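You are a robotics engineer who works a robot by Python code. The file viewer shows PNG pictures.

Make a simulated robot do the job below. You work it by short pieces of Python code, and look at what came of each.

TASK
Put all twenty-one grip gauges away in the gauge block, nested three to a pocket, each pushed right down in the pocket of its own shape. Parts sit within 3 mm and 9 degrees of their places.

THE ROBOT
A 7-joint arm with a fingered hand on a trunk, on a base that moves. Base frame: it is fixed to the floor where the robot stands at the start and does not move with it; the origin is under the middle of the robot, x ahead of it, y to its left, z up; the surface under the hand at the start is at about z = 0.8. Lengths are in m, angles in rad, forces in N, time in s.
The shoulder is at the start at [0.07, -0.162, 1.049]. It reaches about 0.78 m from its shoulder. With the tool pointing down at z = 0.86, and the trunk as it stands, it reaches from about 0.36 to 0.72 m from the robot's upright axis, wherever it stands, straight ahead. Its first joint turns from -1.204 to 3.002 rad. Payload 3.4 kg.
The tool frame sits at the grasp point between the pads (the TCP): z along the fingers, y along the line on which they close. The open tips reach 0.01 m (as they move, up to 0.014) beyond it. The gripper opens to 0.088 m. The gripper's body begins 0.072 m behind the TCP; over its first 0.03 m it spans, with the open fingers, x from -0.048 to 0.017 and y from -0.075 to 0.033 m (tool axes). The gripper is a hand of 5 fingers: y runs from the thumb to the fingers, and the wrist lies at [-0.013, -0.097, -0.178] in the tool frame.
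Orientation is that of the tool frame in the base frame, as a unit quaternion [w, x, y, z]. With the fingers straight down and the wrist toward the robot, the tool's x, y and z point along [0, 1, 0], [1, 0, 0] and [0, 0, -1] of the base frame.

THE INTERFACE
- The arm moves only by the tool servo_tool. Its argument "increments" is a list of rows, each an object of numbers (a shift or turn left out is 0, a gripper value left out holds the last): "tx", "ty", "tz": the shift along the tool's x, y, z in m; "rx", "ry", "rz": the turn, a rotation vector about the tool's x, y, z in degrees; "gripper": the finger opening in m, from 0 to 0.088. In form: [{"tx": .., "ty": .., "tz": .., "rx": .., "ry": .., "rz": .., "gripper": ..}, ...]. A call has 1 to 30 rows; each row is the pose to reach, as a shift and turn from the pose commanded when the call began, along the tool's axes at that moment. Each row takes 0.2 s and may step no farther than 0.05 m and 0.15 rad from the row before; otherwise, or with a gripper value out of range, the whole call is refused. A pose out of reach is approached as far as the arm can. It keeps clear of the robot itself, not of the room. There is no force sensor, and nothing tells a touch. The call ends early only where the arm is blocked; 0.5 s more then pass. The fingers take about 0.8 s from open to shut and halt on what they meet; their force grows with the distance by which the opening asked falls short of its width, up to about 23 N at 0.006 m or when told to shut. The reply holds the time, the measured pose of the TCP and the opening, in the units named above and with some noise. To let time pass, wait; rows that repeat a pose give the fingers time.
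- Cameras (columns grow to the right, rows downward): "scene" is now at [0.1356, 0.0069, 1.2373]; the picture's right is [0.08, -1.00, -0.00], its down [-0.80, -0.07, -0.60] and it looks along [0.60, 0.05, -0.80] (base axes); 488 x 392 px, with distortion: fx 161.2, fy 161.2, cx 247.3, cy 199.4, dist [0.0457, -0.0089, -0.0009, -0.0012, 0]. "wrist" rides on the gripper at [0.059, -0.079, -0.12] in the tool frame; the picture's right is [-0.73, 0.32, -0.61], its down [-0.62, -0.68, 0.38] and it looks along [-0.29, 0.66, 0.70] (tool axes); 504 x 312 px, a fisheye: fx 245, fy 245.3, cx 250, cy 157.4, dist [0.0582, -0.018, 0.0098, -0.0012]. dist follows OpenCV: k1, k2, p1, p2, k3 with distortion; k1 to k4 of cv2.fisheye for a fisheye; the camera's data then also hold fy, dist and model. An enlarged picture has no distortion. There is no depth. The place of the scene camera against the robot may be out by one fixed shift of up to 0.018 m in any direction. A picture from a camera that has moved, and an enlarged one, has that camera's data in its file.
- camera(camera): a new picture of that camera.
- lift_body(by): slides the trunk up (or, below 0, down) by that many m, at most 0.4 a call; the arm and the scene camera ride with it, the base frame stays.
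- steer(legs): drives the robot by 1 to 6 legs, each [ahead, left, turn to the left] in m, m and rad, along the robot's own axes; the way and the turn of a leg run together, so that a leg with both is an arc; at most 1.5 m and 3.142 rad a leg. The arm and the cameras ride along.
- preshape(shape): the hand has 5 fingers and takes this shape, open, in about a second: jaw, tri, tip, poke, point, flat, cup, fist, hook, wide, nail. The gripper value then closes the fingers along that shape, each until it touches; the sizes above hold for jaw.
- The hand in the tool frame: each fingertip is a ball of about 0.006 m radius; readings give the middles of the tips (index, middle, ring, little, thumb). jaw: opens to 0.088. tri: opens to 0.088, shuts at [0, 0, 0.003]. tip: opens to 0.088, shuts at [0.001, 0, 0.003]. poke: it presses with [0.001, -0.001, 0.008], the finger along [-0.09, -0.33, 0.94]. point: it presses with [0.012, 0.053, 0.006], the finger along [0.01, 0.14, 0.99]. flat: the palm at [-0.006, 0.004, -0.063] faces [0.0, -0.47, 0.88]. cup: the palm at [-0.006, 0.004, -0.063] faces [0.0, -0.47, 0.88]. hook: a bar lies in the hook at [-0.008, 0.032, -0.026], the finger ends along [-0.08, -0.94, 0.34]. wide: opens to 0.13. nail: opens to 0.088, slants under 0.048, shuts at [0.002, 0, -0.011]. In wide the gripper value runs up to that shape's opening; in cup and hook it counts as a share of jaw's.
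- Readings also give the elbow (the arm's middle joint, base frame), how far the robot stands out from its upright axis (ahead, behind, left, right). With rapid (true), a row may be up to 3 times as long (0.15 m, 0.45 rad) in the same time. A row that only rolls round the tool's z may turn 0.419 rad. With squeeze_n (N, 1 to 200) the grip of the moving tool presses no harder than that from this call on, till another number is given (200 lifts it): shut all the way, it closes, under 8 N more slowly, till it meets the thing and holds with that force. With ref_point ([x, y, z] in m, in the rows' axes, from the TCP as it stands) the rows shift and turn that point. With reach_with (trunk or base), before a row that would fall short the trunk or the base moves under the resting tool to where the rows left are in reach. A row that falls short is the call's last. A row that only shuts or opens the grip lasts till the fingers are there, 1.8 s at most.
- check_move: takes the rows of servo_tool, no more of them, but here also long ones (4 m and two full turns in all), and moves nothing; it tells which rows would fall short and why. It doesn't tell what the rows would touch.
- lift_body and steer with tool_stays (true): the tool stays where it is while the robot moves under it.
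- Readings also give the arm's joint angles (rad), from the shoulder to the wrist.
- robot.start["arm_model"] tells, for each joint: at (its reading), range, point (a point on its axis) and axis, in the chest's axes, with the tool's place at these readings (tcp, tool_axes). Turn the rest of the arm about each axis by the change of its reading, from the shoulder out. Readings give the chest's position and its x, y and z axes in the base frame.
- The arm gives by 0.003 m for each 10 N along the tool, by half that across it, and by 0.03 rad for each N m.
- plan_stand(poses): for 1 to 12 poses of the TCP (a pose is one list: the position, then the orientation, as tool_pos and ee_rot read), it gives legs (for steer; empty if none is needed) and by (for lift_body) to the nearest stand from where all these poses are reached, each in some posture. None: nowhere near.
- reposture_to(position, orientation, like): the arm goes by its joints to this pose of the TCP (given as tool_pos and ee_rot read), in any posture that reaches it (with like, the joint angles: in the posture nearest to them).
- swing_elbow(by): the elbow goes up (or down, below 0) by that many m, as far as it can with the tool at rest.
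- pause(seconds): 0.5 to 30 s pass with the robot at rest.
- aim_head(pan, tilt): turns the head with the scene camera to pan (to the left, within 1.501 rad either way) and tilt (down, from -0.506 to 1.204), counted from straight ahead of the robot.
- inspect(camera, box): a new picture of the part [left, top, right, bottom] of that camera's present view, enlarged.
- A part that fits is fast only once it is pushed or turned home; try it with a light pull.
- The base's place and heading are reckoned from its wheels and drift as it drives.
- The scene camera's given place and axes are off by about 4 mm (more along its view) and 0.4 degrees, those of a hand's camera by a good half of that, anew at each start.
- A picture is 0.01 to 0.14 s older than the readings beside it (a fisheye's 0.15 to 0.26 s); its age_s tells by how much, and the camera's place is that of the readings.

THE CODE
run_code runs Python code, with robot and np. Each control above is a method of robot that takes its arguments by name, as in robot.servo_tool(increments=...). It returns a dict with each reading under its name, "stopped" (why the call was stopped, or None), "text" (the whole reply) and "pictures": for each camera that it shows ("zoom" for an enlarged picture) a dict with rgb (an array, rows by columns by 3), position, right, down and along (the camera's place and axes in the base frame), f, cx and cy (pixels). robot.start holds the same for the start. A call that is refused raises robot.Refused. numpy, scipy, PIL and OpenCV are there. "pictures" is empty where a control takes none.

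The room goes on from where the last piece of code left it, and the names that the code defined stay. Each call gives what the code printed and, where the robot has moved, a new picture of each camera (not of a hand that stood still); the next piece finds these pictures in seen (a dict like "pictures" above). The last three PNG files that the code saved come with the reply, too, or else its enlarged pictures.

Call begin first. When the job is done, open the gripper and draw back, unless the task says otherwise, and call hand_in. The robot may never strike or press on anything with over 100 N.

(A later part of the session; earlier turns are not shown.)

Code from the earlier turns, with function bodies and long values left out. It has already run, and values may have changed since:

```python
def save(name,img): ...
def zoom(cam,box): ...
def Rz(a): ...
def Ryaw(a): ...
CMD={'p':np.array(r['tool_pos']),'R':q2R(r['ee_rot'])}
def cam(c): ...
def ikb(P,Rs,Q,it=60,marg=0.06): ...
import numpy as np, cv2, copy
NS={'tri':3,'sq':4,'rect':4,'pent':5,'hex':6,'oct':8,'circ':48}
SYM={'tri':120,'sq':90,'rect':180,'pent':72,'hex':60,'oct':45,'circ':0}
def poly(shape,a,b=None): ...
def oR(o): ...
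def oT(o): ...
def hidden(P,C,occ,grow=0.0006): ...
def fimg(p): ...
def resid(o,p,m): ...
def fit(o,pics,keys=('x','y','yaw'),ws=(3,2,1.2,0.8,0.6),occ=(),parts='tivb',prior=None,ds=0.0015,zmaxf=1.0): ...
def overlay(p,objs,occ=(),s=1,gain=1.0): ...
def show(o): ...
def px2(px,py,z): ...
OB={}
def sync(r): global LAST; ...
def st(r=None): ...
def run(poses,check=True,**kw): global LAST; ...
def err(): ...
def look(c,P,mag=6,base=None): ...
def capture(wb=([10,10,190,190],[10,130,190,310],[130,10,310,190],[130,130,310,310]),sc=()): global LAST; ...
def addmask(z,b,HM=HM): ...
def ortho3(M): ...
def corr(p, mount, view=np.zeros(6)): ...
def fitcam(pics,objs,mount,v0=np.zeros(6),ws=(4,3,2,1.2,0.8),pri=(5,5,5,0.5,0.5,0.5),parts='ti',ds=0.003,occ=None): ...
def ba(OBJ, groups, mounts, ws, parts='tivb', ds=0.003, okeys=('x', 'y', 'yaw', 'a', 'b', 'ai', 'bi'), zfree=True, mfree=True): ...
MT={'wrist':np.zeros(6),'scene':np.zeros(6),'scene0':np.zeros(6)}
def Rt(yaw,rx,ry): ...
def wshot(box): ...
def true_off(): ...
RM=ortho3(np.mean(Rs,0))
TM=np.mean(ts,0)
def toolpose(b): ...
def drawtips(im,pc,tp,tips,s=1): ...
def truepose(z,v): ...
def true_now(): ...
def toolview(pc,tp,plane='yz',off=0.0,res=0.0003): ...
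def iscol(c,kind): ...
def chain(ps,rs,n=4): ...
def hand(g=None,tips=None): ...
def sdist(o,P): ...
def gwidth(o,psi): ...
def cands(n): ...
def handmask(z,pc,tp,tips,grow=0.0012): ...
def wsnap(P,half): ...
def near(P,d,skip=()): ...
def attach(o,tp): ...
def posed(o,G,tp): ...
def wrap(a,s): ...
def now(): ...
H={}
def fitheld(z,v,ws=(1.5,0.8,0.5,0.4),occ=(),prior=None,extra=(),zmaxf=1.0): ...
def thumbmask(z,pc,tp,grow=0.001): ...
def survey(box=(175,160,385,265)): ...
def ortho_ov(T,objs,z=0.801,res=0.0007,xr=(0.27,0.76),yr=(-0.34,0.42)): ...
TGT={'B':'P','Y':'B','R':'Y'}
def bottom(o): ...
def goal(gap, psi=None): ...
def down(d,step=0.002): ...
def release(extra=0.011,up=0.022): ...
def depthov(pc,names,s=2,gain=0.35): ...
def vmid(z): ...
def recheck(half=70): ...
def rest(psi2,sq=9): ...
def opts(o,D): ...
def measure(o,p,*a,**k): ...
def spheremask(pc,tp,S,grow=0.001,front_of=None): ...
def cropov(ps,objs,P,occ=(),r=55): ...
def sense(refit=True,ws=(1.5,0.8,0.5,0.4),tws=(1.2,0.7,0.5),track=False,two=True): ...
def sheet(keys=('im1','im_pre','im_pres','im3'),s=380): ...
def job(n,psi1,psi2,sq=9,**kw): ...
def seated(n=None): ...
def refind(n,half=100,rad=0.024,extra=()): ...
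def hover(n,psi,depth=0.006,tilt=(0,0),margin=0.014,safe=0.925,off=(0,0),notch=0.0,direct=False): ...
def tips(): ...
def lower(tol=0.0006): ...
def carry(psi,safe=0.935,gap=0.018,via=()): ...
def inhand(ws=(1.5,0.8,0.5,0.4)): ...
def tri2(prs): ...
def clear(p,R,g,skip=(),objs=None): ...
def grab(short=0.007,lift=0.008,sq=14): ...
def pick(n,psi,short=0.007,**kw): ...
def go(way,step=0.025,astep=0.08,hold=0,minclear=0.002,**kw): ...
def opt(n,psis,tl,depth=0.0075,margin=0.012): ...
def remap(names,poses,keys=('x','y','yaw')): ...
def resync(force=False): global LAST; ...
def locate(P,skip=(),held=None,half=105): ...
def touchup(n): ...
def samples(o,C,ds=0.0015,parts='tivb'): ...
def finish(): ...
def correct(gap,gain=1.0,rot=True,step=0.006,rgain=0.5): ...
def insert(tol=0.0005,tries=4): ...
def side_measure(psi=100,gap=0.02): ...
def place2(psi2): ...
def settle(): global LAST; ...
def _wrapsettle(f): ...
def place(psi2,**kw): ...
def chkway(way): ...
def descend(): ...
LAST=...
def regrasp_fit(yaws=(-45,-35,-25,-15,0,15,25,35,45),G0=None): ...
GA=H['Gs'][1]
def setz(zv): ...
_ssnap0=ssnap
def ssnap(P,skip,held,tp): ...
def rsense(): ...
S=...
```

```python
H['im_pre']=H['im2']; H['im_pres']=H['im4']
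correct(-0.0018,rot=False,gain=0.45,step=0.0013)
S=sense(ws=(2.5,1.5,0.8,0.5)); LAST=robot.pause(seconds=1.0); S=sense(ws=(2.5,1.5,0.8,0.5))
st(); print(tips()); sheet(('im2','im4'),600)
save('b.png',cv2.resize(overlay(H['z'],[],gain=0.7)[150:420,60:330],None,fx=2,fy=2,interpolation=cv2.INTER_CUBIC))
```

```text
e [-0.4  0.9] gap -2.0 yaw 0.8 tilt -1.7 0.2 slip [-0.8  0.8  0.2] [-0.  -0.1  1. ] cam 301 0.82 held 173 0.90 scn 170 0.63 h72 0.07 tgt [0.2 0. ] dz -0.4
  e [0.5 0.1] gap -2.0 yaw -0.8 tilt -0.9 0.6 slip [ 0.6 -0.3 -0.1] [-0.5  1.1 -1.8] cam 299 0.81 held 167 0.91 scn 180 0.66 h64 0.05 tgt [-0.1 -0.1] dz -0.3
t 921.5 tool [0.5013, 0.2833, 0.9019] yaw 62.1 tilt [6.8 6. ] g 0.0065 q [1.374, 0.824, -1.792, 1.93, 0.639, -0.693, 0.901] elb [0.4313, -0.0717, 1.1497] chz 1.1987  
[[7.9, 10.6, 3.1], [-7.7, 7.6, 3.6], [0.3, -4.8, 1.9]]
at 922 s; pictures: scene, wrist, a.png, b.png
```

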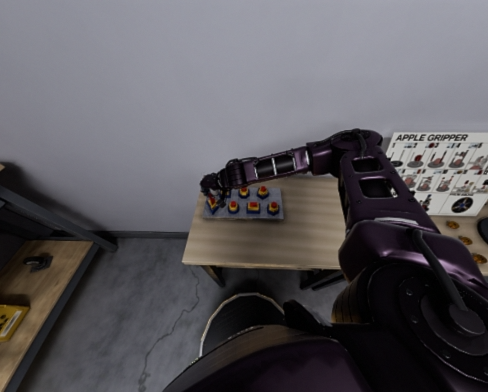

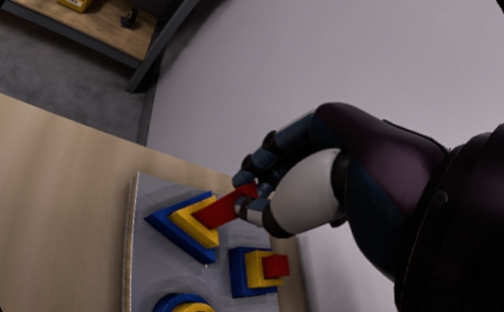

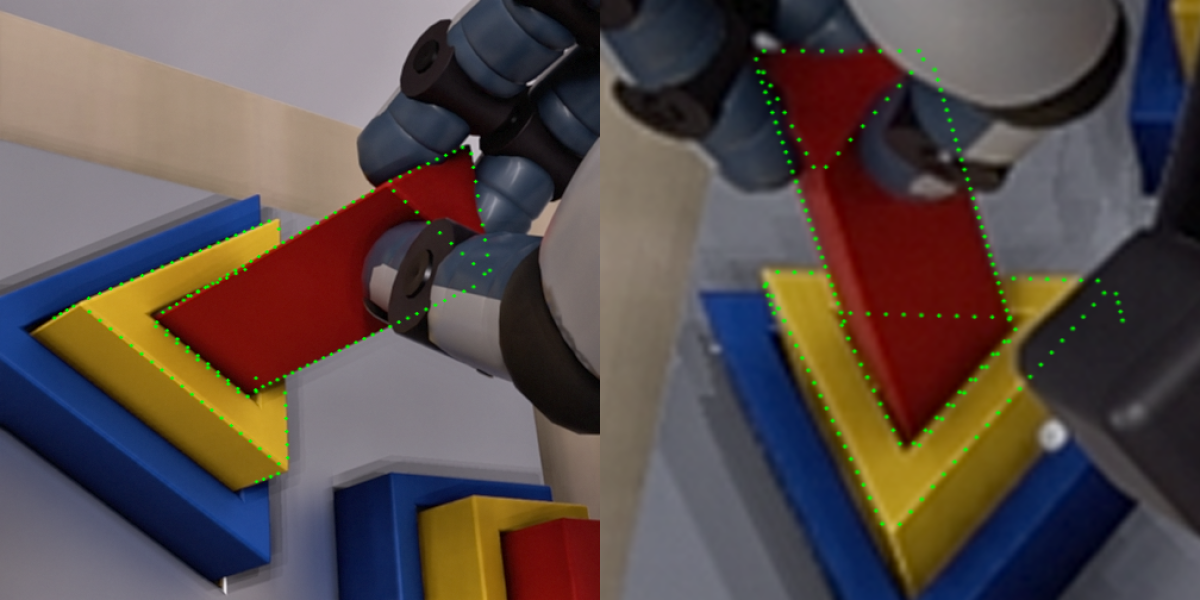

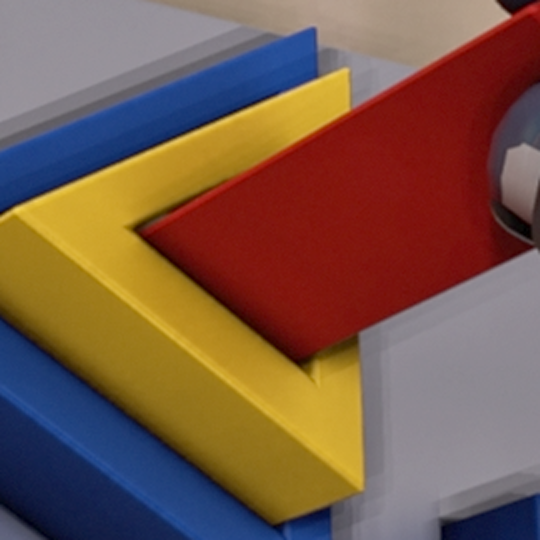

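```python
try:
    correct(-0.0055,rot=False,gain=0.4,step=0.0015); S=sense(track=True)
    if np.linalg.norm(S['slip'])>2.2 or S['gap']>-0.004: raise RuntimeError('not in')
    descend(); finish(); sheet()
except RuntimeError as e: print('ERR',e); sheet(('im2','im4'),600)
st()
```

```text
T e [1.  0.2] gap -5.6 yaw -0.5 tilt -1.0 0.6 slip [-0.  -0.1 -0. ] [ 0.  -0.1  0.3] cam 271 0.75 held 153 0.90 scn 173 0.68 h60 0.07  dz -0.4
depth allowed 41.7 of 41.4
T e [ 1. -0.] gap -11.2 yaw -0.7 tilt -0.9 0.8 slip [-0.1  0.   0. ] [-0.   0.1  0.2] cam 267 0.74 held 123 0.89 scn 140 0.60 h41 0.07  dz -1.0
T e [-0.8 -1.2] gap -22.2 yaw -0.8 tilt -1.2 0.6 slip [-0.  0.  0.] [ 0.1 -0.1 -0.1] cam 271 0.74 held 74 0.80 scn 134 0.63 h18 0.11  dz -0.9
T e [-0.1 -0.1] gap -32.9 yaw -0.2 tilt -1.0 0.6 slip [-0. -0. -0.] [ 0.  -0.1  0.6] cam 241 0.75 held 44 0.75 scn 138 0.69 h8 0.12  dz -0.6
T e [-0.  -0.8] gap -41.0 yaw -0.2 tilt -1.0 0.6 slip [0.1 0.  0. ] [ 0.  -0.1  0.6] cam 206 0.72 held 36 0.73 scn 141 0.68 h7 0.25  dz 0.1
Rtri bottom z 0.8103 offset [-0.34  0.22] yaw 0.3 tilt -0.1 -0.4 n 90 fr 0.87 cam 221 0.71 scn 127 0.60
t 934.1 tool [0.4999, 0.2826, 0.8844] yaw 62.1 tilt [6.8 6. ] g 0.0207 q [1.325, 0.81, -1.799, 1.895, 0.578, -0.665, 0.927] elb [0.4273, -0.0699, 1.1391] chz 1.2024
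at 934 s; pictures: scene, wrist, a.png
```

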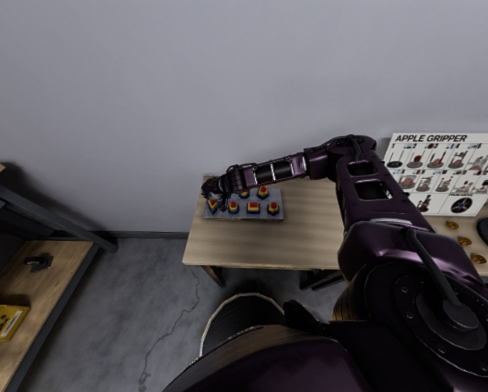

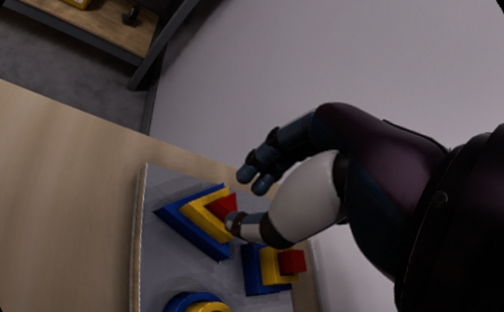

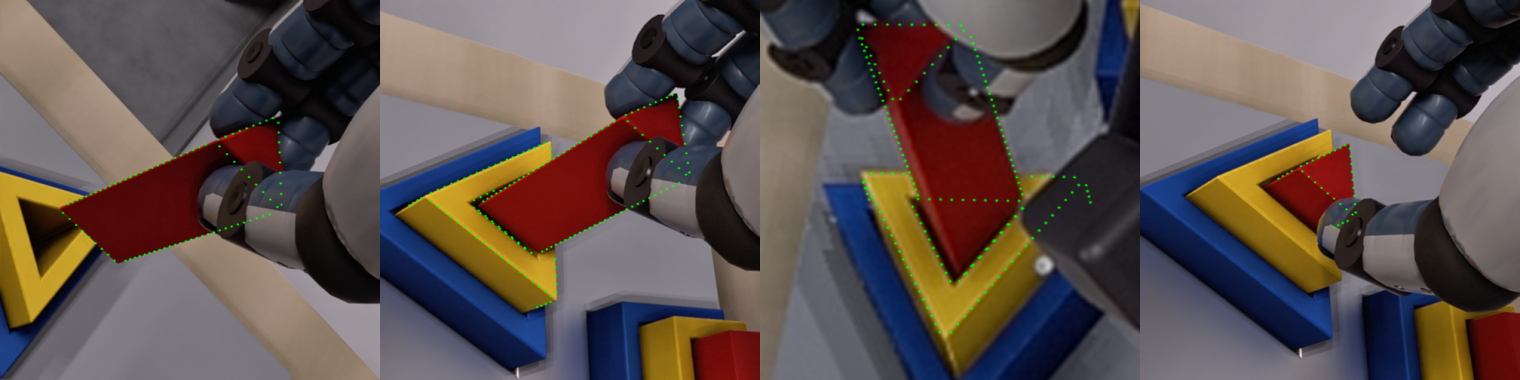

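```python
go(([*CMD['p'][:2],0.955],CMD['R']),step=0.015); H.clear()
_go=go
def go2(*a,**k):
    r=_go(*a,**k); settle(); return r
go=go2
pcs=remap([k+s for k in 'BYR' for s in NS],[([0.55,0.25,0.955],45),([0.55,0.22,0.955],100),([0.55,0.10,0.955],100),([0.55,0.09,0.955],45)])
go=_go
k=fit(OB['K'],pcs,('x','y','yaw'),ws=(3,2,1,0.6),parts='t',occ=[o for o in OB.values() if o['kind'] in 'BYR'],ds=0.004); show(OB['K']); show(k)
save('a.png',np.hstack([overlay(p,[],gain=0.8) for p in (pcs[2],pcs[6],pcs[14])])); st()
```

```text
resync pos [-2.2 -4.1 -0.3]
wrist [-0.13  0.14  0.74 -0.05  0.03  0.02] 933 0.77
scene [ 0.73 -0.35 -0.15 -0.    0.03  0.02] 892 0.78
wrist [ 0.74 -1.52  0.13 -0.02  0.04  0.01] 1177 0.69
scene [ 0.66 -0.38 -0.18  0.    0.02  0.02] 894 0.78
wrist [ 0.74 -0.93 -0.4   0.08  0.07  0.03] 1250 0.67
scene [ 0.66 -0.37 -0.12 -0.    0.02  0.03] 901 0.79
wrist [ 0.09 -0.5   0.1   0.01  0.15  0.11] 1528 0.76
scene [ 0.65 -0.48 -0.15  0.    0.02  0.03] 905 0.79
Btri off [-0.24 -0.39] yaw 0.6 n 1631 fr 0.91 bottom 0.8106
Bsq off [-0.59  0.19] yaw -0.4 n 1335 fr 0.84 bottom 0.8111
Brect off [ 1.05 -0.59] yaw 0.1 n 1110 fr 0.74 bottom 0.8109
Bpent off [ 0.31 -0.52] yaw -0.1 n 881 fr 0.77 bottom 0.8110
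Bhex off [ 0.63 -0.32] yaw -0.7 n 643 fr 0.68 bottom 0.8101
Boct off [-0.    0.14] yaw 2.6 n 1218 fr 0.78 bottom 0.8108
Bcirc off [ 0.13 -0.88] yaw 0.0 n 809 fr 0.74 bottom 0.8106
Ytri off [-0.84 -0.18] yaw 0.2 n 1030 fr 0.82 bottom 0.8108
Ysq off [-0.52 -0.05] yaw -0.4 n 1023 fr 0.87 bottom 0.8107
Yrect off [ 0.89 -0.37] yaw 0.4 n 777 fr 0.66 bottom 0.8122
Ypent off [ 0.63 -0.66] yaw -0.5 n 801 fr 0.90 bottom 0.8104
Yhex off [ 0.78 -0.1 ] yaw -0.2 n 442 fr 0.59 bottom 0.8117
Yoct off [0.39 0.06] yaw 4.9 n 1004 fr 0.81 bottom 0.8106
Ycirc off [-0.1  -1.64] yaw 0.0 n 738 fr 0.66 bottom 0.8108
Rtri off [-0.43 -0.33] yaw 0.6 n 665 fr 0.90 bottom 0.8108
Rsq off [0.34 0.45] yaw -0.5 n 606 fr 0.84 bottom 0.8108
Rrect off [ 1.07 -0.19] yaw 0.5 n 561 fr 0.69 bottom 0.8108
Rpent off [ 0.6  -0.62] yaw 0.6 n 540 fr 0.89 bottom 0.8109
Rhex off [0.79 0.57] yaw 0.9 n 438 fr 0.81 bottom 0.8107
Roct off [ 0.5 -0.1] yaw 6.1 n 716 fr 0.82 bottom 0.8108
Rcirc off [-0.04 -1.99] yaw 0.0 n 1021 fr 0.78 bottom 0.8105
K       xyz 0.5307 0.1664 0.8223 yaw   88.8 a 159.79 b 77.99 h 21.00 | n 5445 fr 0.95 rms 0.15
K       xyz 0.5309 0.1661 0.8223 yaw   88.9 a 159.79 b 77.99 h 21.00 | n 1601 fr 0.97 rms 0.15
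t 946.6 tool [0.5506, 0.0904, 0.955] yaw 44.7 tilt [0.3 0. ] g 0.0207 q [1.438, 1.328, -1.655, 1.988, 1.162, -0.792, 0.48] elb [0.3515, -0.2015, 1.1826] chz 1.1994
at 947 s; pictures: scene, wrist, a.png
```

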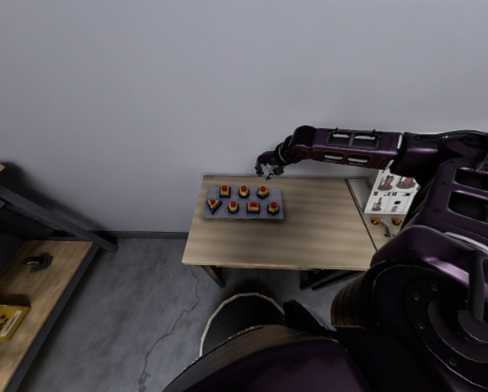

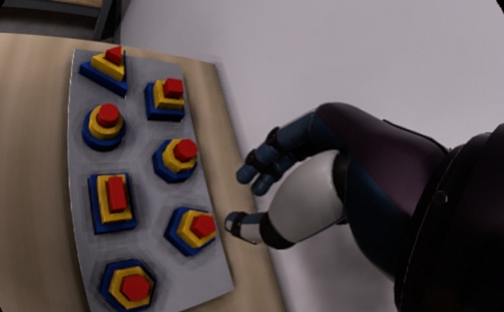

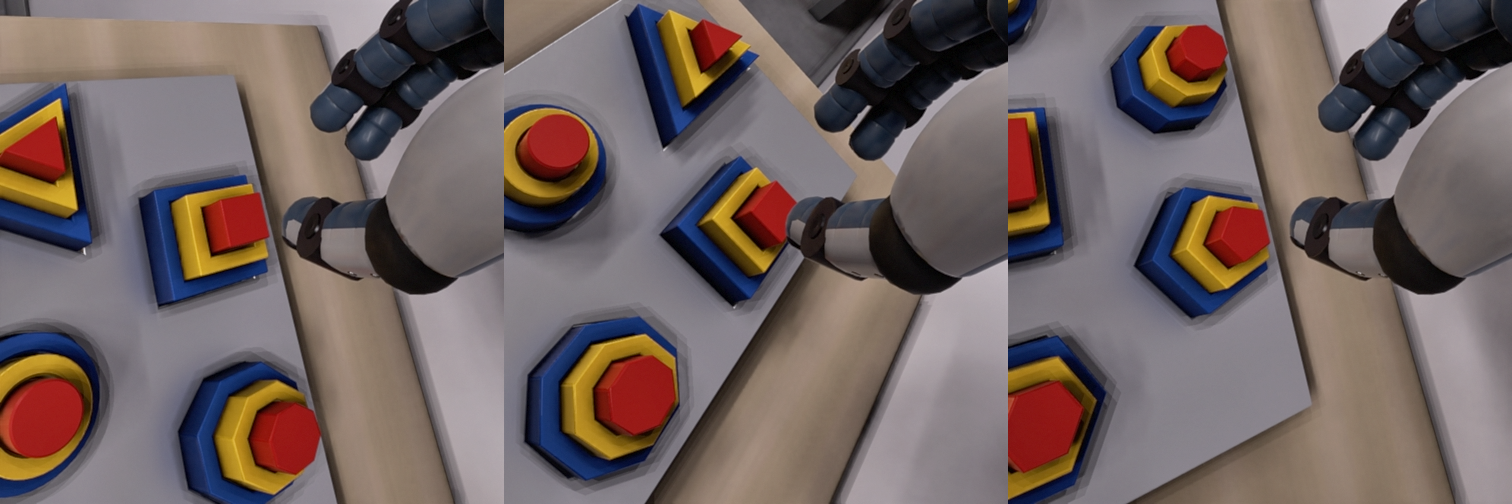

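```python
def closeup(sh,psi):
    P=OB['P'+sh]; go(([P['x'],P['y'],0.93],psi)); go(([P['x']+0.012,P['y'],0.905],psi),hold=1); settle()
    z1,v,k,fr=locate(oT(P),half=120); z=wsnap(oT(P)+[0,0,0.025],58); pc=corr(z,MT['wrist'],v)
    ps,ks,frs=_ssnap0(oT(P),[],None,truepose(z,v)); occ=[o for o in near(oT(P),0.12,['K']) if o['kind']!='P']
    for kd in 'BYR':
        o=OB[kd+sh]; oc=[m for m in occ if not(m['shape']==sh and 'BYR'.index(m['kind'])<='BYR'.index(kd))]
        q=fit(o,[pc,ps],('x','y','z','yaw'),ws=(1.5,1,0.7,0.5),occ=oc,parts='tiv',ds=0.001)
        print(kd+sh,'off',((oT(q)-oT(P))[:2]*1e3).round(2),'yaw %.1f'%wrap(q['yaw']-P['yaw'],SYM[sh]),'bottom %.4f n %d fr %.2f'%(q['z']-q['h'],q['n'],q['frac']))
    return overlay(pc,[],gain=0.8)
ims=[closeup('hex',95),closeup('rect',95),closeup('circ',95),closeup('oct',95)]
save('a.png',np.hstack([cv2.resize(i,(380,380),interpolation=cv2.INTER_AREA) for i in ims]))
```

```text
Bhex off [ 0.71 -0.21] yaw -0.5 bottom 0.8105 n 173 fr 0.65
Yhex off [ 0.76 -0.14] yaw -0.1 bottom 0.8109 n 144 fr 0.68
Rhex off [1.05 0.55] yaw 1.0 bottom 0.8105 n 118 fr 0.75
Brect off [ 0.76 -0.66] yaw 0.1 bottom 0.8119 n 232 fr 0.74
Yrect off [ 0.54 -0.47] yaw 0.3 bottom 0.8120 n 176 fr 0.74
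Rrect off [1.12 0.06] yaw 0.2 bottom 0.8108 n 147 fr 0.86
Bcirc off [ 0.24 -0.76] yaw 0.0 bottom 0.8097 n 134 fr 0.77
Ycirc off [-0.06 -1.56] yaw 0.0 bottom 0.8111 n 107 fr 0.59
Rcirc off [ 0.13 -2.  ] yaw 0.0 bottom 0.8106 n 189 fr 0.86
Boct off [0.45 0.09] yaw 2.7 bottom 0.8105 n 203 fr 0.77
Yoct off [0.76 0.04] yaw 4.3 bottom 0.8105 n 182 fr 0.86
Roct off [ 0.84 -0.11] yaw 6.1 bottom 0.8108 n 117 fr 0.74
at 959 s; pictures: scene, wrist, a.png
```

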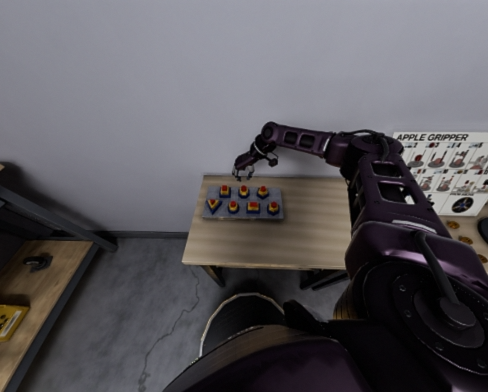

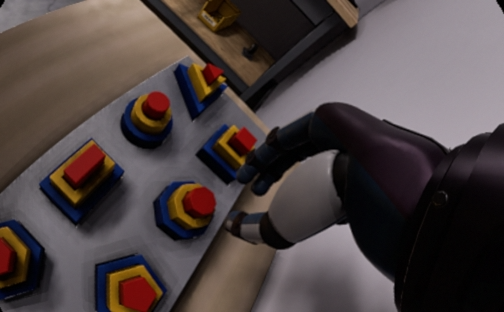

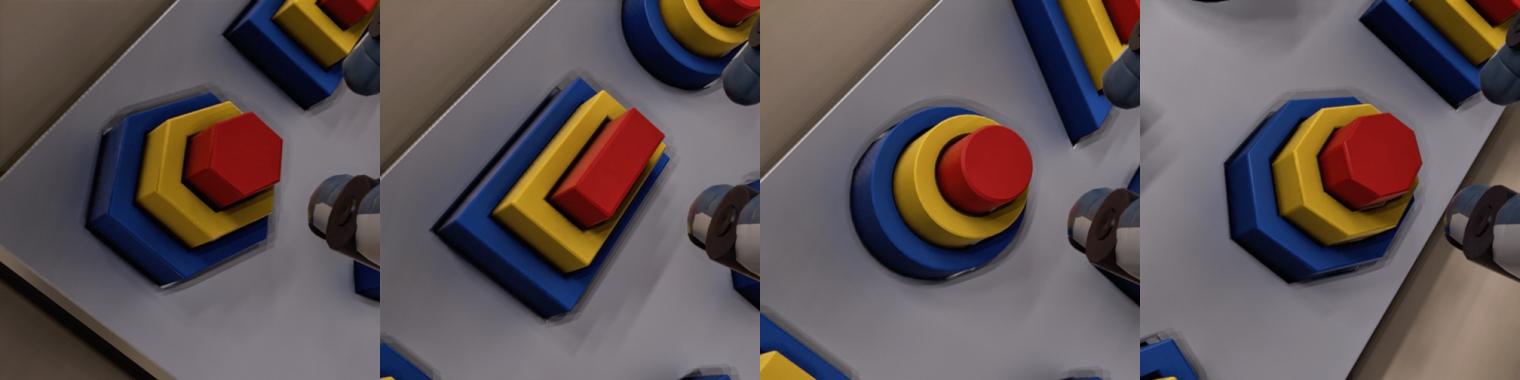

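```python
P=OB['Prect']; PCS=[]
for psi,off in ((130,(0.0,0.0)),(60,(0.012,0.01)),(10,(0.02,0.0))):
    go(([P['x'],P['y'],0.93],psi)); go(([P['x']+off[0],P['y']+off[1],0.905],psi),hold=1); settle()
    z1,v,k,fr=locate(oT(P),skip=['Brect','Yrect'],half=125); z=wsnap(oT(P)+[0,0,0.025],58); pc=corr(z,MT['wrist'],v); PCS.append(pc); print(psi,k,round(fr,2))
occ=[o for o in near(oT(P),0.12,['K']) if o['kind']!='P']; QS=[]
for kd in 'BYR':
    o=OB[kd+'rect']; oc=[m for m in occ if not(m['shape']=='rect' and 'BYR'.index(m['kind'])<='BYR'.index(kd))]
    q=fit(o,PCS,('x','y','z','yaw','tx','ty'),ws=(1.5,1,0.7,0.5),occ=oc,parts='tiv',ds=0.001); QS.append(q)
    print(kd,'off',((oT(q)-oT(P))[:2]*1e3).round(2),'yaw %.1f tilt %.1f %.1f'%(wrap(q['yaw']-P['yaw'],180),q['tx'],q['ty']),'bottom %.4f n %d fr %.2f'%(q['z']-q['h'],q['n'],q['frac']))
save('a.png',np.hstack([overlay(p,QS,occ=QS,gain=0.8) for p in PCS])); st()
```

```text
130 345 0.71
60 546 0.81
10 609 0.79
B off [ 1.16 -0.65] yaw -0.1 tilt 0.2 1.6 bottom 0.8114 n 355 fr 0.79
Y off [ 0.65 -0.51] yaw 0.2 tilt 0.9 1.8 bottom 0.8116 n 258 fr 0.78
R off [ 0.76 -0.08] yaw -0.5 tilt -0.9 -0.5 bottom 0.8114 n 192 fr 0.79
t 971.0 tool [0.5115, 0.1288, 0.9046] yaw 9.4 tilt [ 0.1 -0.1] g 0.0206 q [1.201, 1.096, -1.585, 2.178, 0.572, -1.323, 1.539] elb [0.3849, -0.153, 1.1365] chz 1.1989
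at 971 s; pictures: scene, wrist, a.png
```

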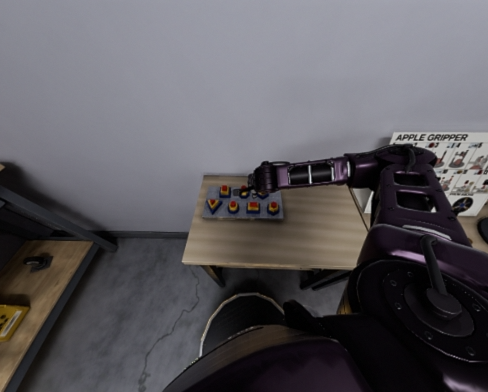

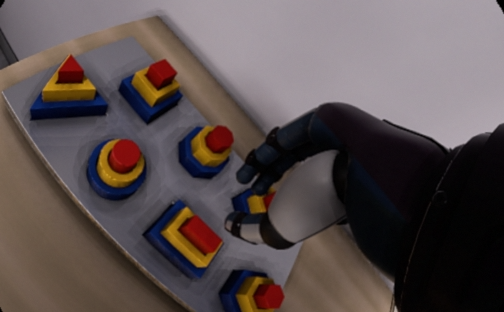

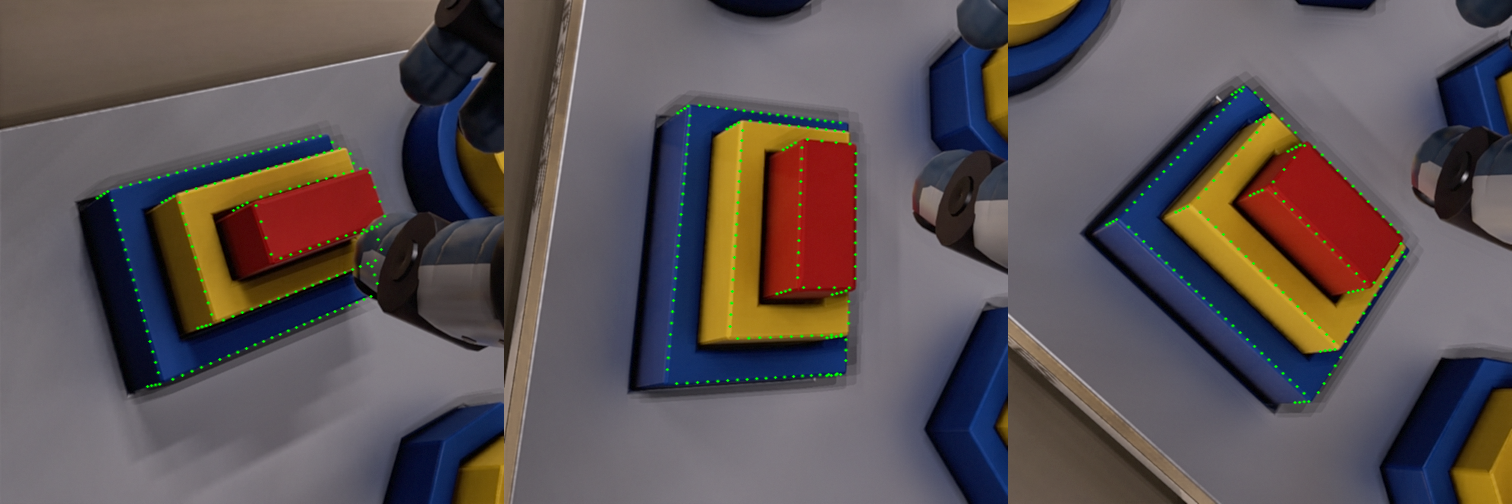

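```python
def adjust(n,psi,notch=0.0,press=0.001,gain=0.85,depth=0.005):
    o=OB[n]; P=OB['P'+o['shape']]; H.clear()
    lo,hi=gwidth(o,psi); R=Ryaw(psi); u=np.array([np.cos(np.radians(psi)),np.sin(np.radians(psi)),0]); hi-=notch
    c=oT(o)+u*(lo+hi)/2-[0,0,depth-0.003]; w=hi-lo; g=w+0.013
    print(n,'clear',[(round(d*1000,1),k) for d,k in clear(c,R,g,skip=[n])[:3]])
    H.update(n=n,t=TGT[o['kind']]+o['shape'])
    go(([*CMD['p'][:2],0.925],CMD['R'])); go(([c[0],c[1],0.925],R,g),hold=1); resync()
    def herr():
        settle(); z,v,k,fr=locate(oT(P),half=110); return truepose(z,v)[0]-CMD['p']
    go((c+[0,0,0.03 if o['kind']=='Y' else 0.018],R),step=0.012,hold=1); e=herr()
    go((c-e*0.8+[0,0,0.001],R),step=0.006,hold=1,check=False)
    for i in range(3):
        e=herr(); d=CMD['p']+e-c
        if np.abs(d[:2]).max()<0.0007 and abs(d[2])<0.0012: break
        go((CMD['p']-d*0.65,R),hold=1,check=False)
    print(' off',(d*1e3).round(1))
    for gg in (w+0.002,w-0.006): go((CMD['p'],R,gg),hold=2,check=False,squeeze_n=10)
    dxy=(oT(P)-oT(o))[:2]*gain-d[:2]*0.7; dy=wrap(P['yaw']-o['yaw'],SYM[o['shape']])*gain
    go((CMD['p']+np.r_[dxy,0],Rz(dy)@R),hold=2,check=False)
    go((CMD['p']-[0,0,press],CMD['R']),hold=2,check=False)
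    go((CMD['p'],CMD['R'],g),hold=3,check=False)
    go((CMD['p']+[0,0,0.035],CMD['R']),step=0.007,hold=1,check=False); H.clear()
try:
    adjust('Yrect',88.8,press=0.002); a=closeup('rect',100)
    adjust('Roct',OB['Roct']['yaw']+wrap(90-OB['Roct']['yaw'],45)*0+45*round((90-OB['Roct']['yaw'])/45),notch=0.001); b=closeup('oct',95)
    adjust('Rcirc',90,notch=0.002,gain=0.7); c=closeup('circ',95)
    save('a.png',np.hstack([cv2.resize(i,(440,440),interpolation=cv2.INTER_AREA) for i in (a,b,c)]))
except RuntimeError as e: print('ERR',e)
st()
```

```text
Yrect clear [(4.6, 'Brect'), (13.0, 'Rrect'), (15.8, 'Ycirc')]
 off [-0.3  0.3  0.3]
Brect off [ 0.75 -0.09] yaw 0.1 bottom 0.8125 n 246 fr 0.80
Yrect off [ 0.7  -0.65] yaw 0.4 bottom 0.8118 n 176 fr 0.74
Rrect off [1.1  0.15] yaw 0.0 bottom 0.8107 n 151 fr 0.88
Roct clear [(3.8, 'Yoct'), (16.7, 'Boct'), (30.9, 'Rsq')]
 off [0.6 0.3 0.1]
Boct off [0.29 0.  ] yaw 2.1 bottom 0.8106 n 182 fr 0.69
Yoct off [-0.21  0.32] yaw 1.7 bottom 0.8104 n 181 fr 0.82
Roct off [-0.49  0.35] yaw 2.0 bottom 0.8108 n 114 fr 0.72
Rcirc clear [(3.9, 'Ycirc'), (16.7, 'Bcirc'), (30.2, 'Yrect')]
 off [ 0.3  0.7 -0.2]
Bcirc off [ 0.24 -0.82] yaw 0.0 bottom 0.8097 n 127 fr 0.72
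Ycirc off [-0.05 -1.63] yaw 0.0 bottom 0.8112 n 105 fr 0.58
Rcirc off [ 0.26 -2.28] yaw 0.0 bottom 0.8106 n 173 fr 0.79
t 1025.8 tool [0.5051, 0.2083, 0.9049] yaw 94.4 tilt [-0.1 -0. ] g 0.0311 q [1.356, 0.96, -1.672, 1.709, 1.777, -0.75, -0.625] elb [0.4114, -0.1129, 1.154] chz 1.2001
at 1026 s; pictures: scene, wrist, a.png
```

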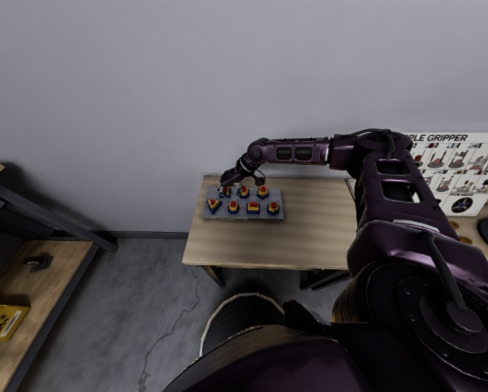

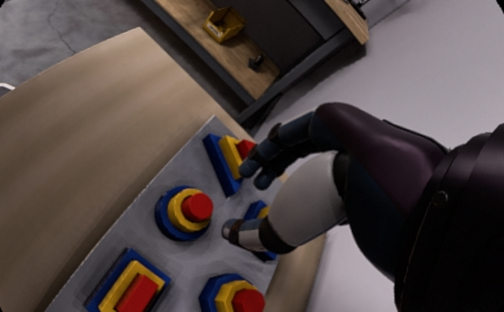

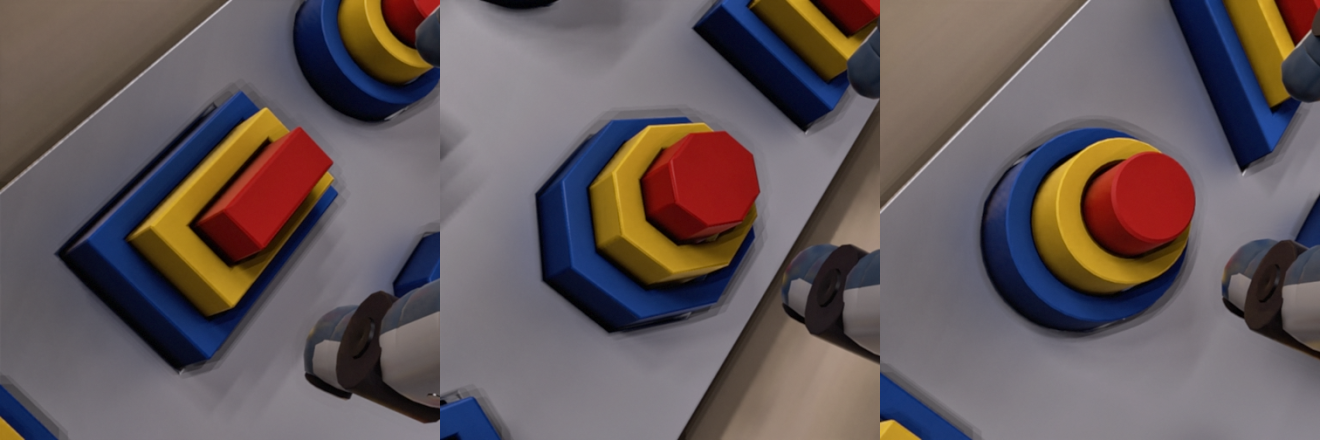

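```python
for sh in ('oct',):
    pass
OB['Roct'].update(x=OB['Poct']['x']-0.0005,y=OB['Poct']['y']+0.00035,yaw=OB['Poct']['yaw']+2.0); OB['Yoct'].update(x=OB['Poct']['x']-0.0002,y=OB['Poct']['y']+0.0003,yaw=OB['Poct']['yaw']+1.7)
go(([*CMD['p'][:2],0.93],CMD['R']))
R=Rt(75,0,-38); p=np.array([0.43,0.0,0.845]); print(clear(p,R,0.032)[:3])
try:
    go(([0.44,0.0,0.93],Rt(75,0,-20))); go((p,R),step=0.012,astep=0.05,hold=1); settle(); st()
    b=cam('wrist'); zs=[wsnap(np.array([0.49,y,0.84]),h) for y,h in ((0.127,42),(0.047,48),(0.207,34))]
    objs=[o for o in OB.values() if o['kind'] in 'BYR']
    v,n,fr=fitcam(zs,objs,MT['wrist'],v0=vmid(zs[0]),ws=(3,2,1.2,0.8,0.5),pri=(1,1,1,0.05,0.05,0.05),parts='tiv',ds=0.002); print(v.round(2),n,fr)
    LP=[corr(z,MT['wrist'],v) for z in zs]; print(LP[0]['position'])
    for sh in ('hex','rect','circ'):
        for kd in 'BYR':
            o=OB[kd+sh]; oc=[m for m in objs if not(m['shape']==sh and 'BYR'.index(m['kind'])<='BYR'.index(kd))]
            q=fit(o,LP,('z',),ws=(2,1.5,1,0.7,0.5),occ=oc,parts='t',ds=0.001); print(kd+sh,'bottom %.4f n %d fr %.2f'%(q['z']-q['h'],q['n'],q['frac']))
    save('a.png',np.hstack([overlay(LP[0],[OB[k+'rect'] for k in 'BYR'],occ=objs,gain=0.7,s=1.5),overlay(LP[0],[],gain=0.7,s=1.5)]))
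except RuntimeError as e: print('ERR',e)
```

```text
[(0.017849674627101596, 'K'), (0.02619649587422304, 'Bhex'), (0.029985170664310293, 'Yhex')]
t 1032.1 tool [0.4305, 0.0002, 0.8462] yaw 74.5 tilt [34.1 -9.7] g 0.0311 q [1.438, 1.566, -2.47, 2.337, -0.538, -0.71, 0.927] elb [0.2805, -0.2531, 1.1746] chz 1.1992  
[ 0.53 -0.22 -1.37 -0.04  0.3  -0.01] 439 0.7103559870550162
[ 0.29285843 -0.0469318   0.90331577]
Bhex bottom 0.8105 n 25 fr 0.74
Yhex bottom 0.8119 n 8 fr 0.67
Rhex bottom 0.8107 n 0 fr 0.00
Brect bottom 0.8108 n 94 fr 0.99
Yrect bottom 0.8107 n 55 fr 0.93
Rrect bottom 0.8107 n 0 fr 0.00
Bcirc bottom 0.8109 n 48 fr 0.48
Ycirc bottom 0.8107 n 60 fr 0.55
Rcirc bottom 0.8106 n 107 fr 0.79
at 1032 s; pictures: scene, wrist, a.png
```

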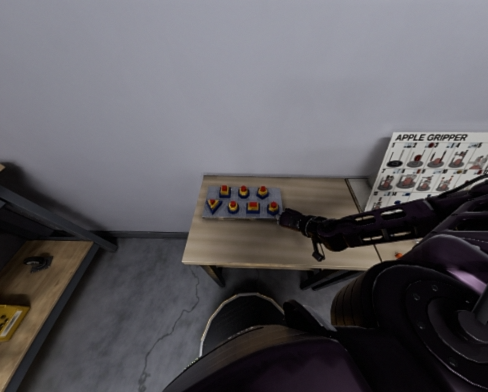

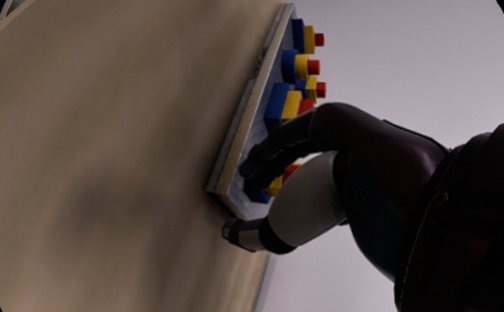

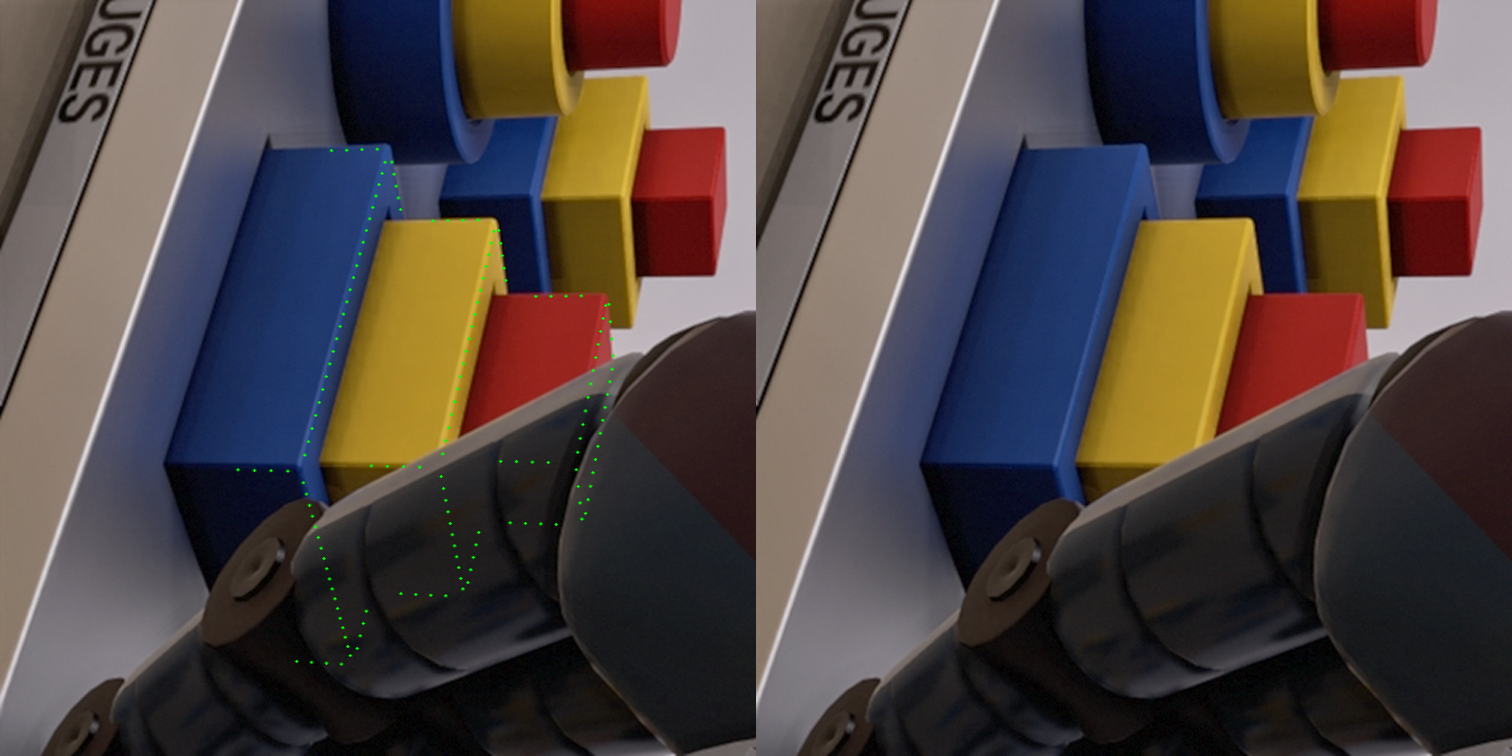

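```python
try:
    go(([0.42,0.0,0.90],Rt(75,0,-30)),step=0.012,astep=0.05); go(([0.45,0.05,0.94],Ryaw(85)),hold=1); resync()
    OB['Rcirc'].update(x=OB['Pcirc']['x']+0.0002,y=OB['Pcirc']['y']-0.0022)
    adjust('Rcirc',90,notch=0.002,gain=1.4,press=0.0005); c=closeup('circ',95); save('a.png',c)
except RuntimeError as e: print('ERR',e)
st()
```

```text
Rcirc clear [(3.8, 'Ycirc'), (16.7, 'Bcirc'), (30.0, 'Yrect')]
resync pos [4.7 2.  2.3]
 off [ 0.6 -0.4  0.2]
Bcirc off [0.27 0.36] yaw 0.0 bottom 0.8101 n 127 fr 0.71
Ycirc off [-0.52  0.2 ] yaw 0.0 bottom 0.8125 n 110 fr 0.59
Rcirc off [0.55 1.4 ] yaw 0.0 bottom 0.8088 n 118 fr 0.54
t 1053.8 tool [0.5028, 0.2071, 0.9037] yaw 94.6 tilt [0.1 0. ] g 0.0314 q [1.262, 0.972, -1.546, 1.721, 1.717, -0.803, -0.611] elb [0.4094, -0.116, 1.1418] chz 1.2002
at 1054 s; pictures: scene, wrist, a.png
```

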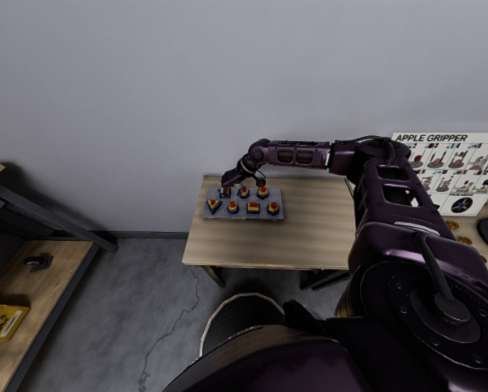

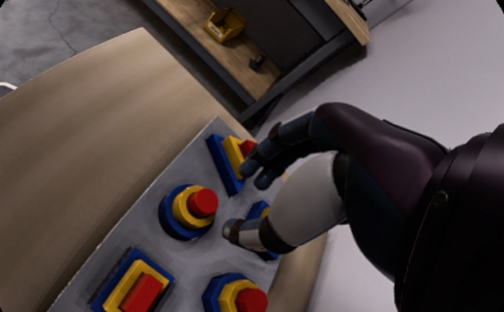

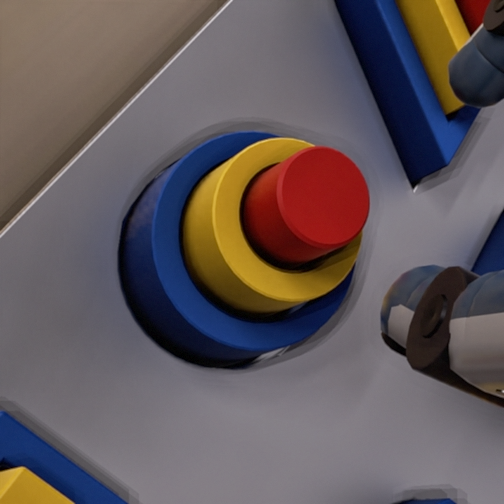

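```python
P=OB['Pcirc']
for kd,dy in zip('BYR',(0.0003,0.0007,0.001)): OB[kd+'circ'].update(x=P['x']+0.0001,y=P['y']+dy)
go(([*CMD['p'][:2],0.945],CMD['R']),step=0.015)
go=go2
pcs=remap([k+s for k in 'BYR' for s in NS],[([0.54,0.25,0.945],30),([0.54,0.22,0.945],110),([0.54,0.10,0.945],110),([0.54,0.11,0.945],25)])
go=_go
save('a.png',np.hstack([overlay(p,[o for o in OB.values() if o['kind'] in 'BYR'],occ=[o for o in OB.values() if o['kind'] in 'BYR'],gain=0.8) for p in (pcs[6],pcs[10])])); st()
```

```text
resync pos [-3.9 -1.6 -4.3]
wrist [-0.52 -2.32 -0.74 -0.03  0.03  0.06] 860 0.77
scene [ 0.82 -0.84 -0.48  0.03  0.01  0.04] 895 0.79
wrist [ 1.67 -0.43 -1.07  0.08  0.1   0.18] 1090 0.71
scene [ 0.8  -0.75 -0.4   0.02  0.02  0.05] 900 0.79
wrist [ 1.33 -1.13 -0.43  0.06  0.02 -0.  ] 1134 0.71
scene [ 0.96 -0.87 -0.31  0.02  0.03  0.05] 922 0.8
wrist [ 0.49 -0.64 -0.35  0.    0.08  0.09] 1394 0.79
scene [ 0.79 -0.85 -0.45  0.02  0.01  0.05] 905 0.79
Btri off [-0.23 -0.42] yaw 0.6 n 1329 fr 0.81 bottom 0.8107
Bsq off [-0.48  0.11] yaw -0.3 n 1281 fr 0.90 bottom 0.8110
Brect off [ 1.07 -0.08] yaw 0.0 n 1237 fr 0.82 bottom 0.8108
Bpent off [ 0.45 -0.53] yaw 0.0 n 883 fr 0.79 bottom 0.8106
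Bhex off [ 0.57 -0.3 ] yaw -0.6 n 635 fr 0.68 bottom 0.8104
Boct off [-0.04 -0.  ] yaw 2.0 n 1071 fr 0.80 bottom 0.8107
Bcirc off [0.2  0.33] yaw 0.0 n 760 fr 0.72 bottom 0.8107
Ytri off [-0.8  -0.33] yaw 0.1 n 990 fr 0.88 bottom 0.8107
Ysq off [-0.46 -0.07] yaw -0.3 n 940 fr 0.90 bottom 0.8105
Yrect off [ 0.78 -0.67] yaw 0.2 n 639 fr 0.55 bottom 0.8122
Ypent off [ 0.7  -0.63] yaw -0.5 n 764 fr 0.93 bottom 0.8104
Yhex off [0.74 0.04] yaw -0.5 n 527 fr 0.73 bottom 0.8112
Yoct off [-0.49  0.29] yaw 2.4 n 971 fr 0.85 bottom 0.8107
Ycirc off [-0.24  0.75] yaw 0.0 n 674 fr 0.64 bottom 0.8110
Rtri off [-0.35 -0.42] yaw 0.8 n 584 fr 0.90 bottom 0.8106
Rsq off [0.42 0.42] yaw -0.5 n 535 fr 0.87 bottom 0.8107
Rrect off [ 1.12 -0.08] yaw 0.0 n 639 fr 0.79 bottom 0.8107
Rpent off [ 0.7  -0.65] yaw 0.6 n 423 fr 0.85 bottom 0.8107
Rhex off [0.92 0.56] yaw 0.6 n 401 fr 0.80 bottom 0.8106
Roct off [-0.74  0.4 ] yaw 2.5 n 668 fr 0.80 bottom 0.8107
Rcirc off [-0.6   1.36] yaw 0.0 n 969 fr 0.79 bottom 0.8104
t 1071.1 tool [0.54, 0.1101, 0.9473] yaw 24.6 tilt [0.2 0. ] g 0.0314 q [1.257, 1.234, -1.485, 2.107, 0.803, -1.079, 1.079] elb [0.3693, -0.1843, 1.1645] chz 1.2014
at 1071 s; pictures: scene, wrist, a.png
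```

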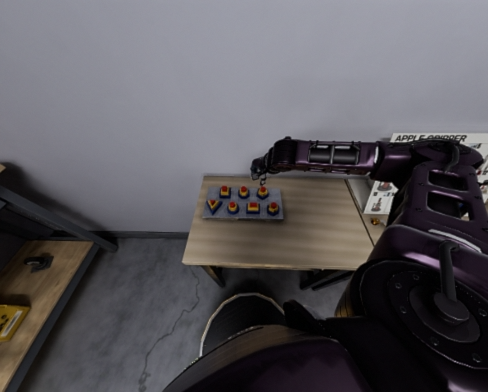

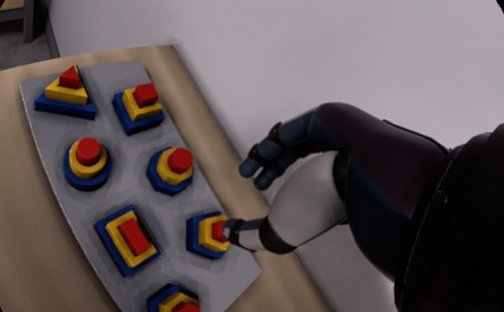

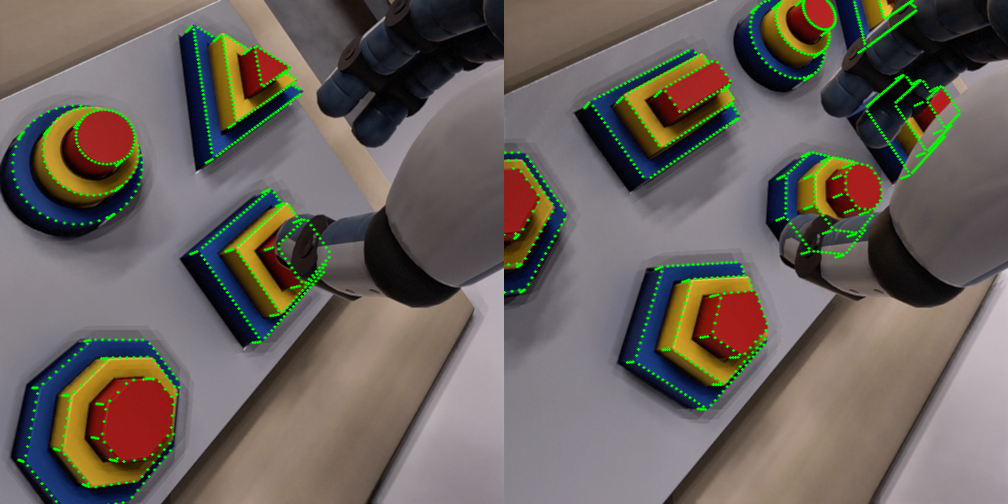

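```python
go(([0.50,0.05,1.02],Ryaw(55)),step=0.02); go(([0.45,-0.08,1.08],Ryaw(75),0.088),hold=3,squeeze_n=200); settle(); st()
z=look('scene',[0.53,0.167,0.83],5); z2=zoom('scene',[170,120,488,300])
save('a.png',np.hstack([overlay(z,[],gain=0.8,s=1.4),overlay(z2,[],gain=0.8,s=1.4)]))
```

```text
t 1076.3 tool [0.4492, -0.0769, 1.081] yaw 74.9 tilt [-0.1  0. ] g 0.082 q [1.518, 1.88, -1.3, 1.986, 2.112, -1.286, -0.761] elb [0.2024, -0.2829, 1.2058] chz 1.1961
at 1076 s; pictures: scene, wrist, a.png
```

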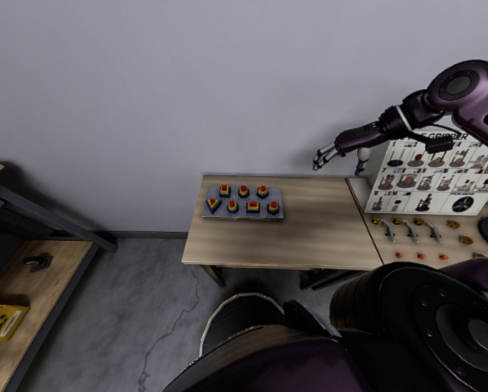

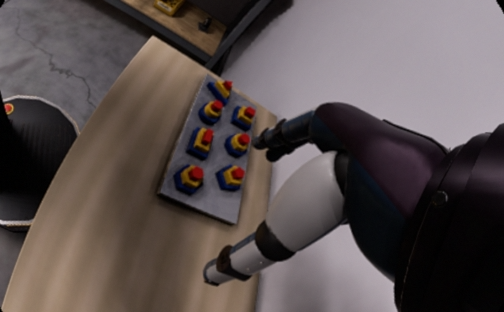

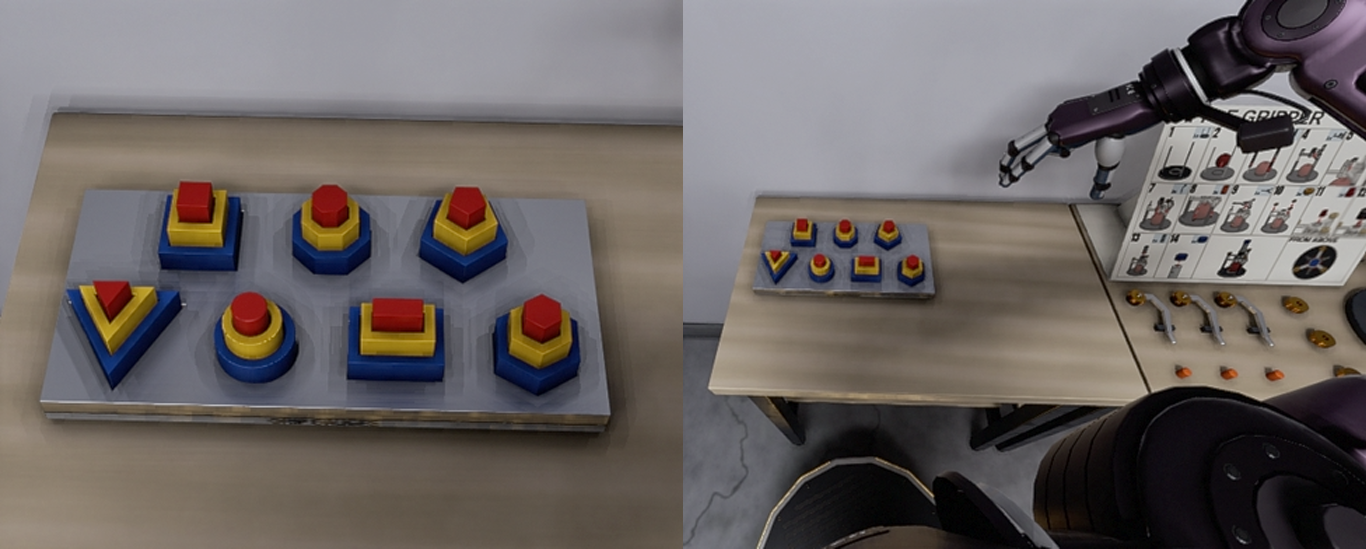

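Request:
hand_in()

```text
Handed in.
```

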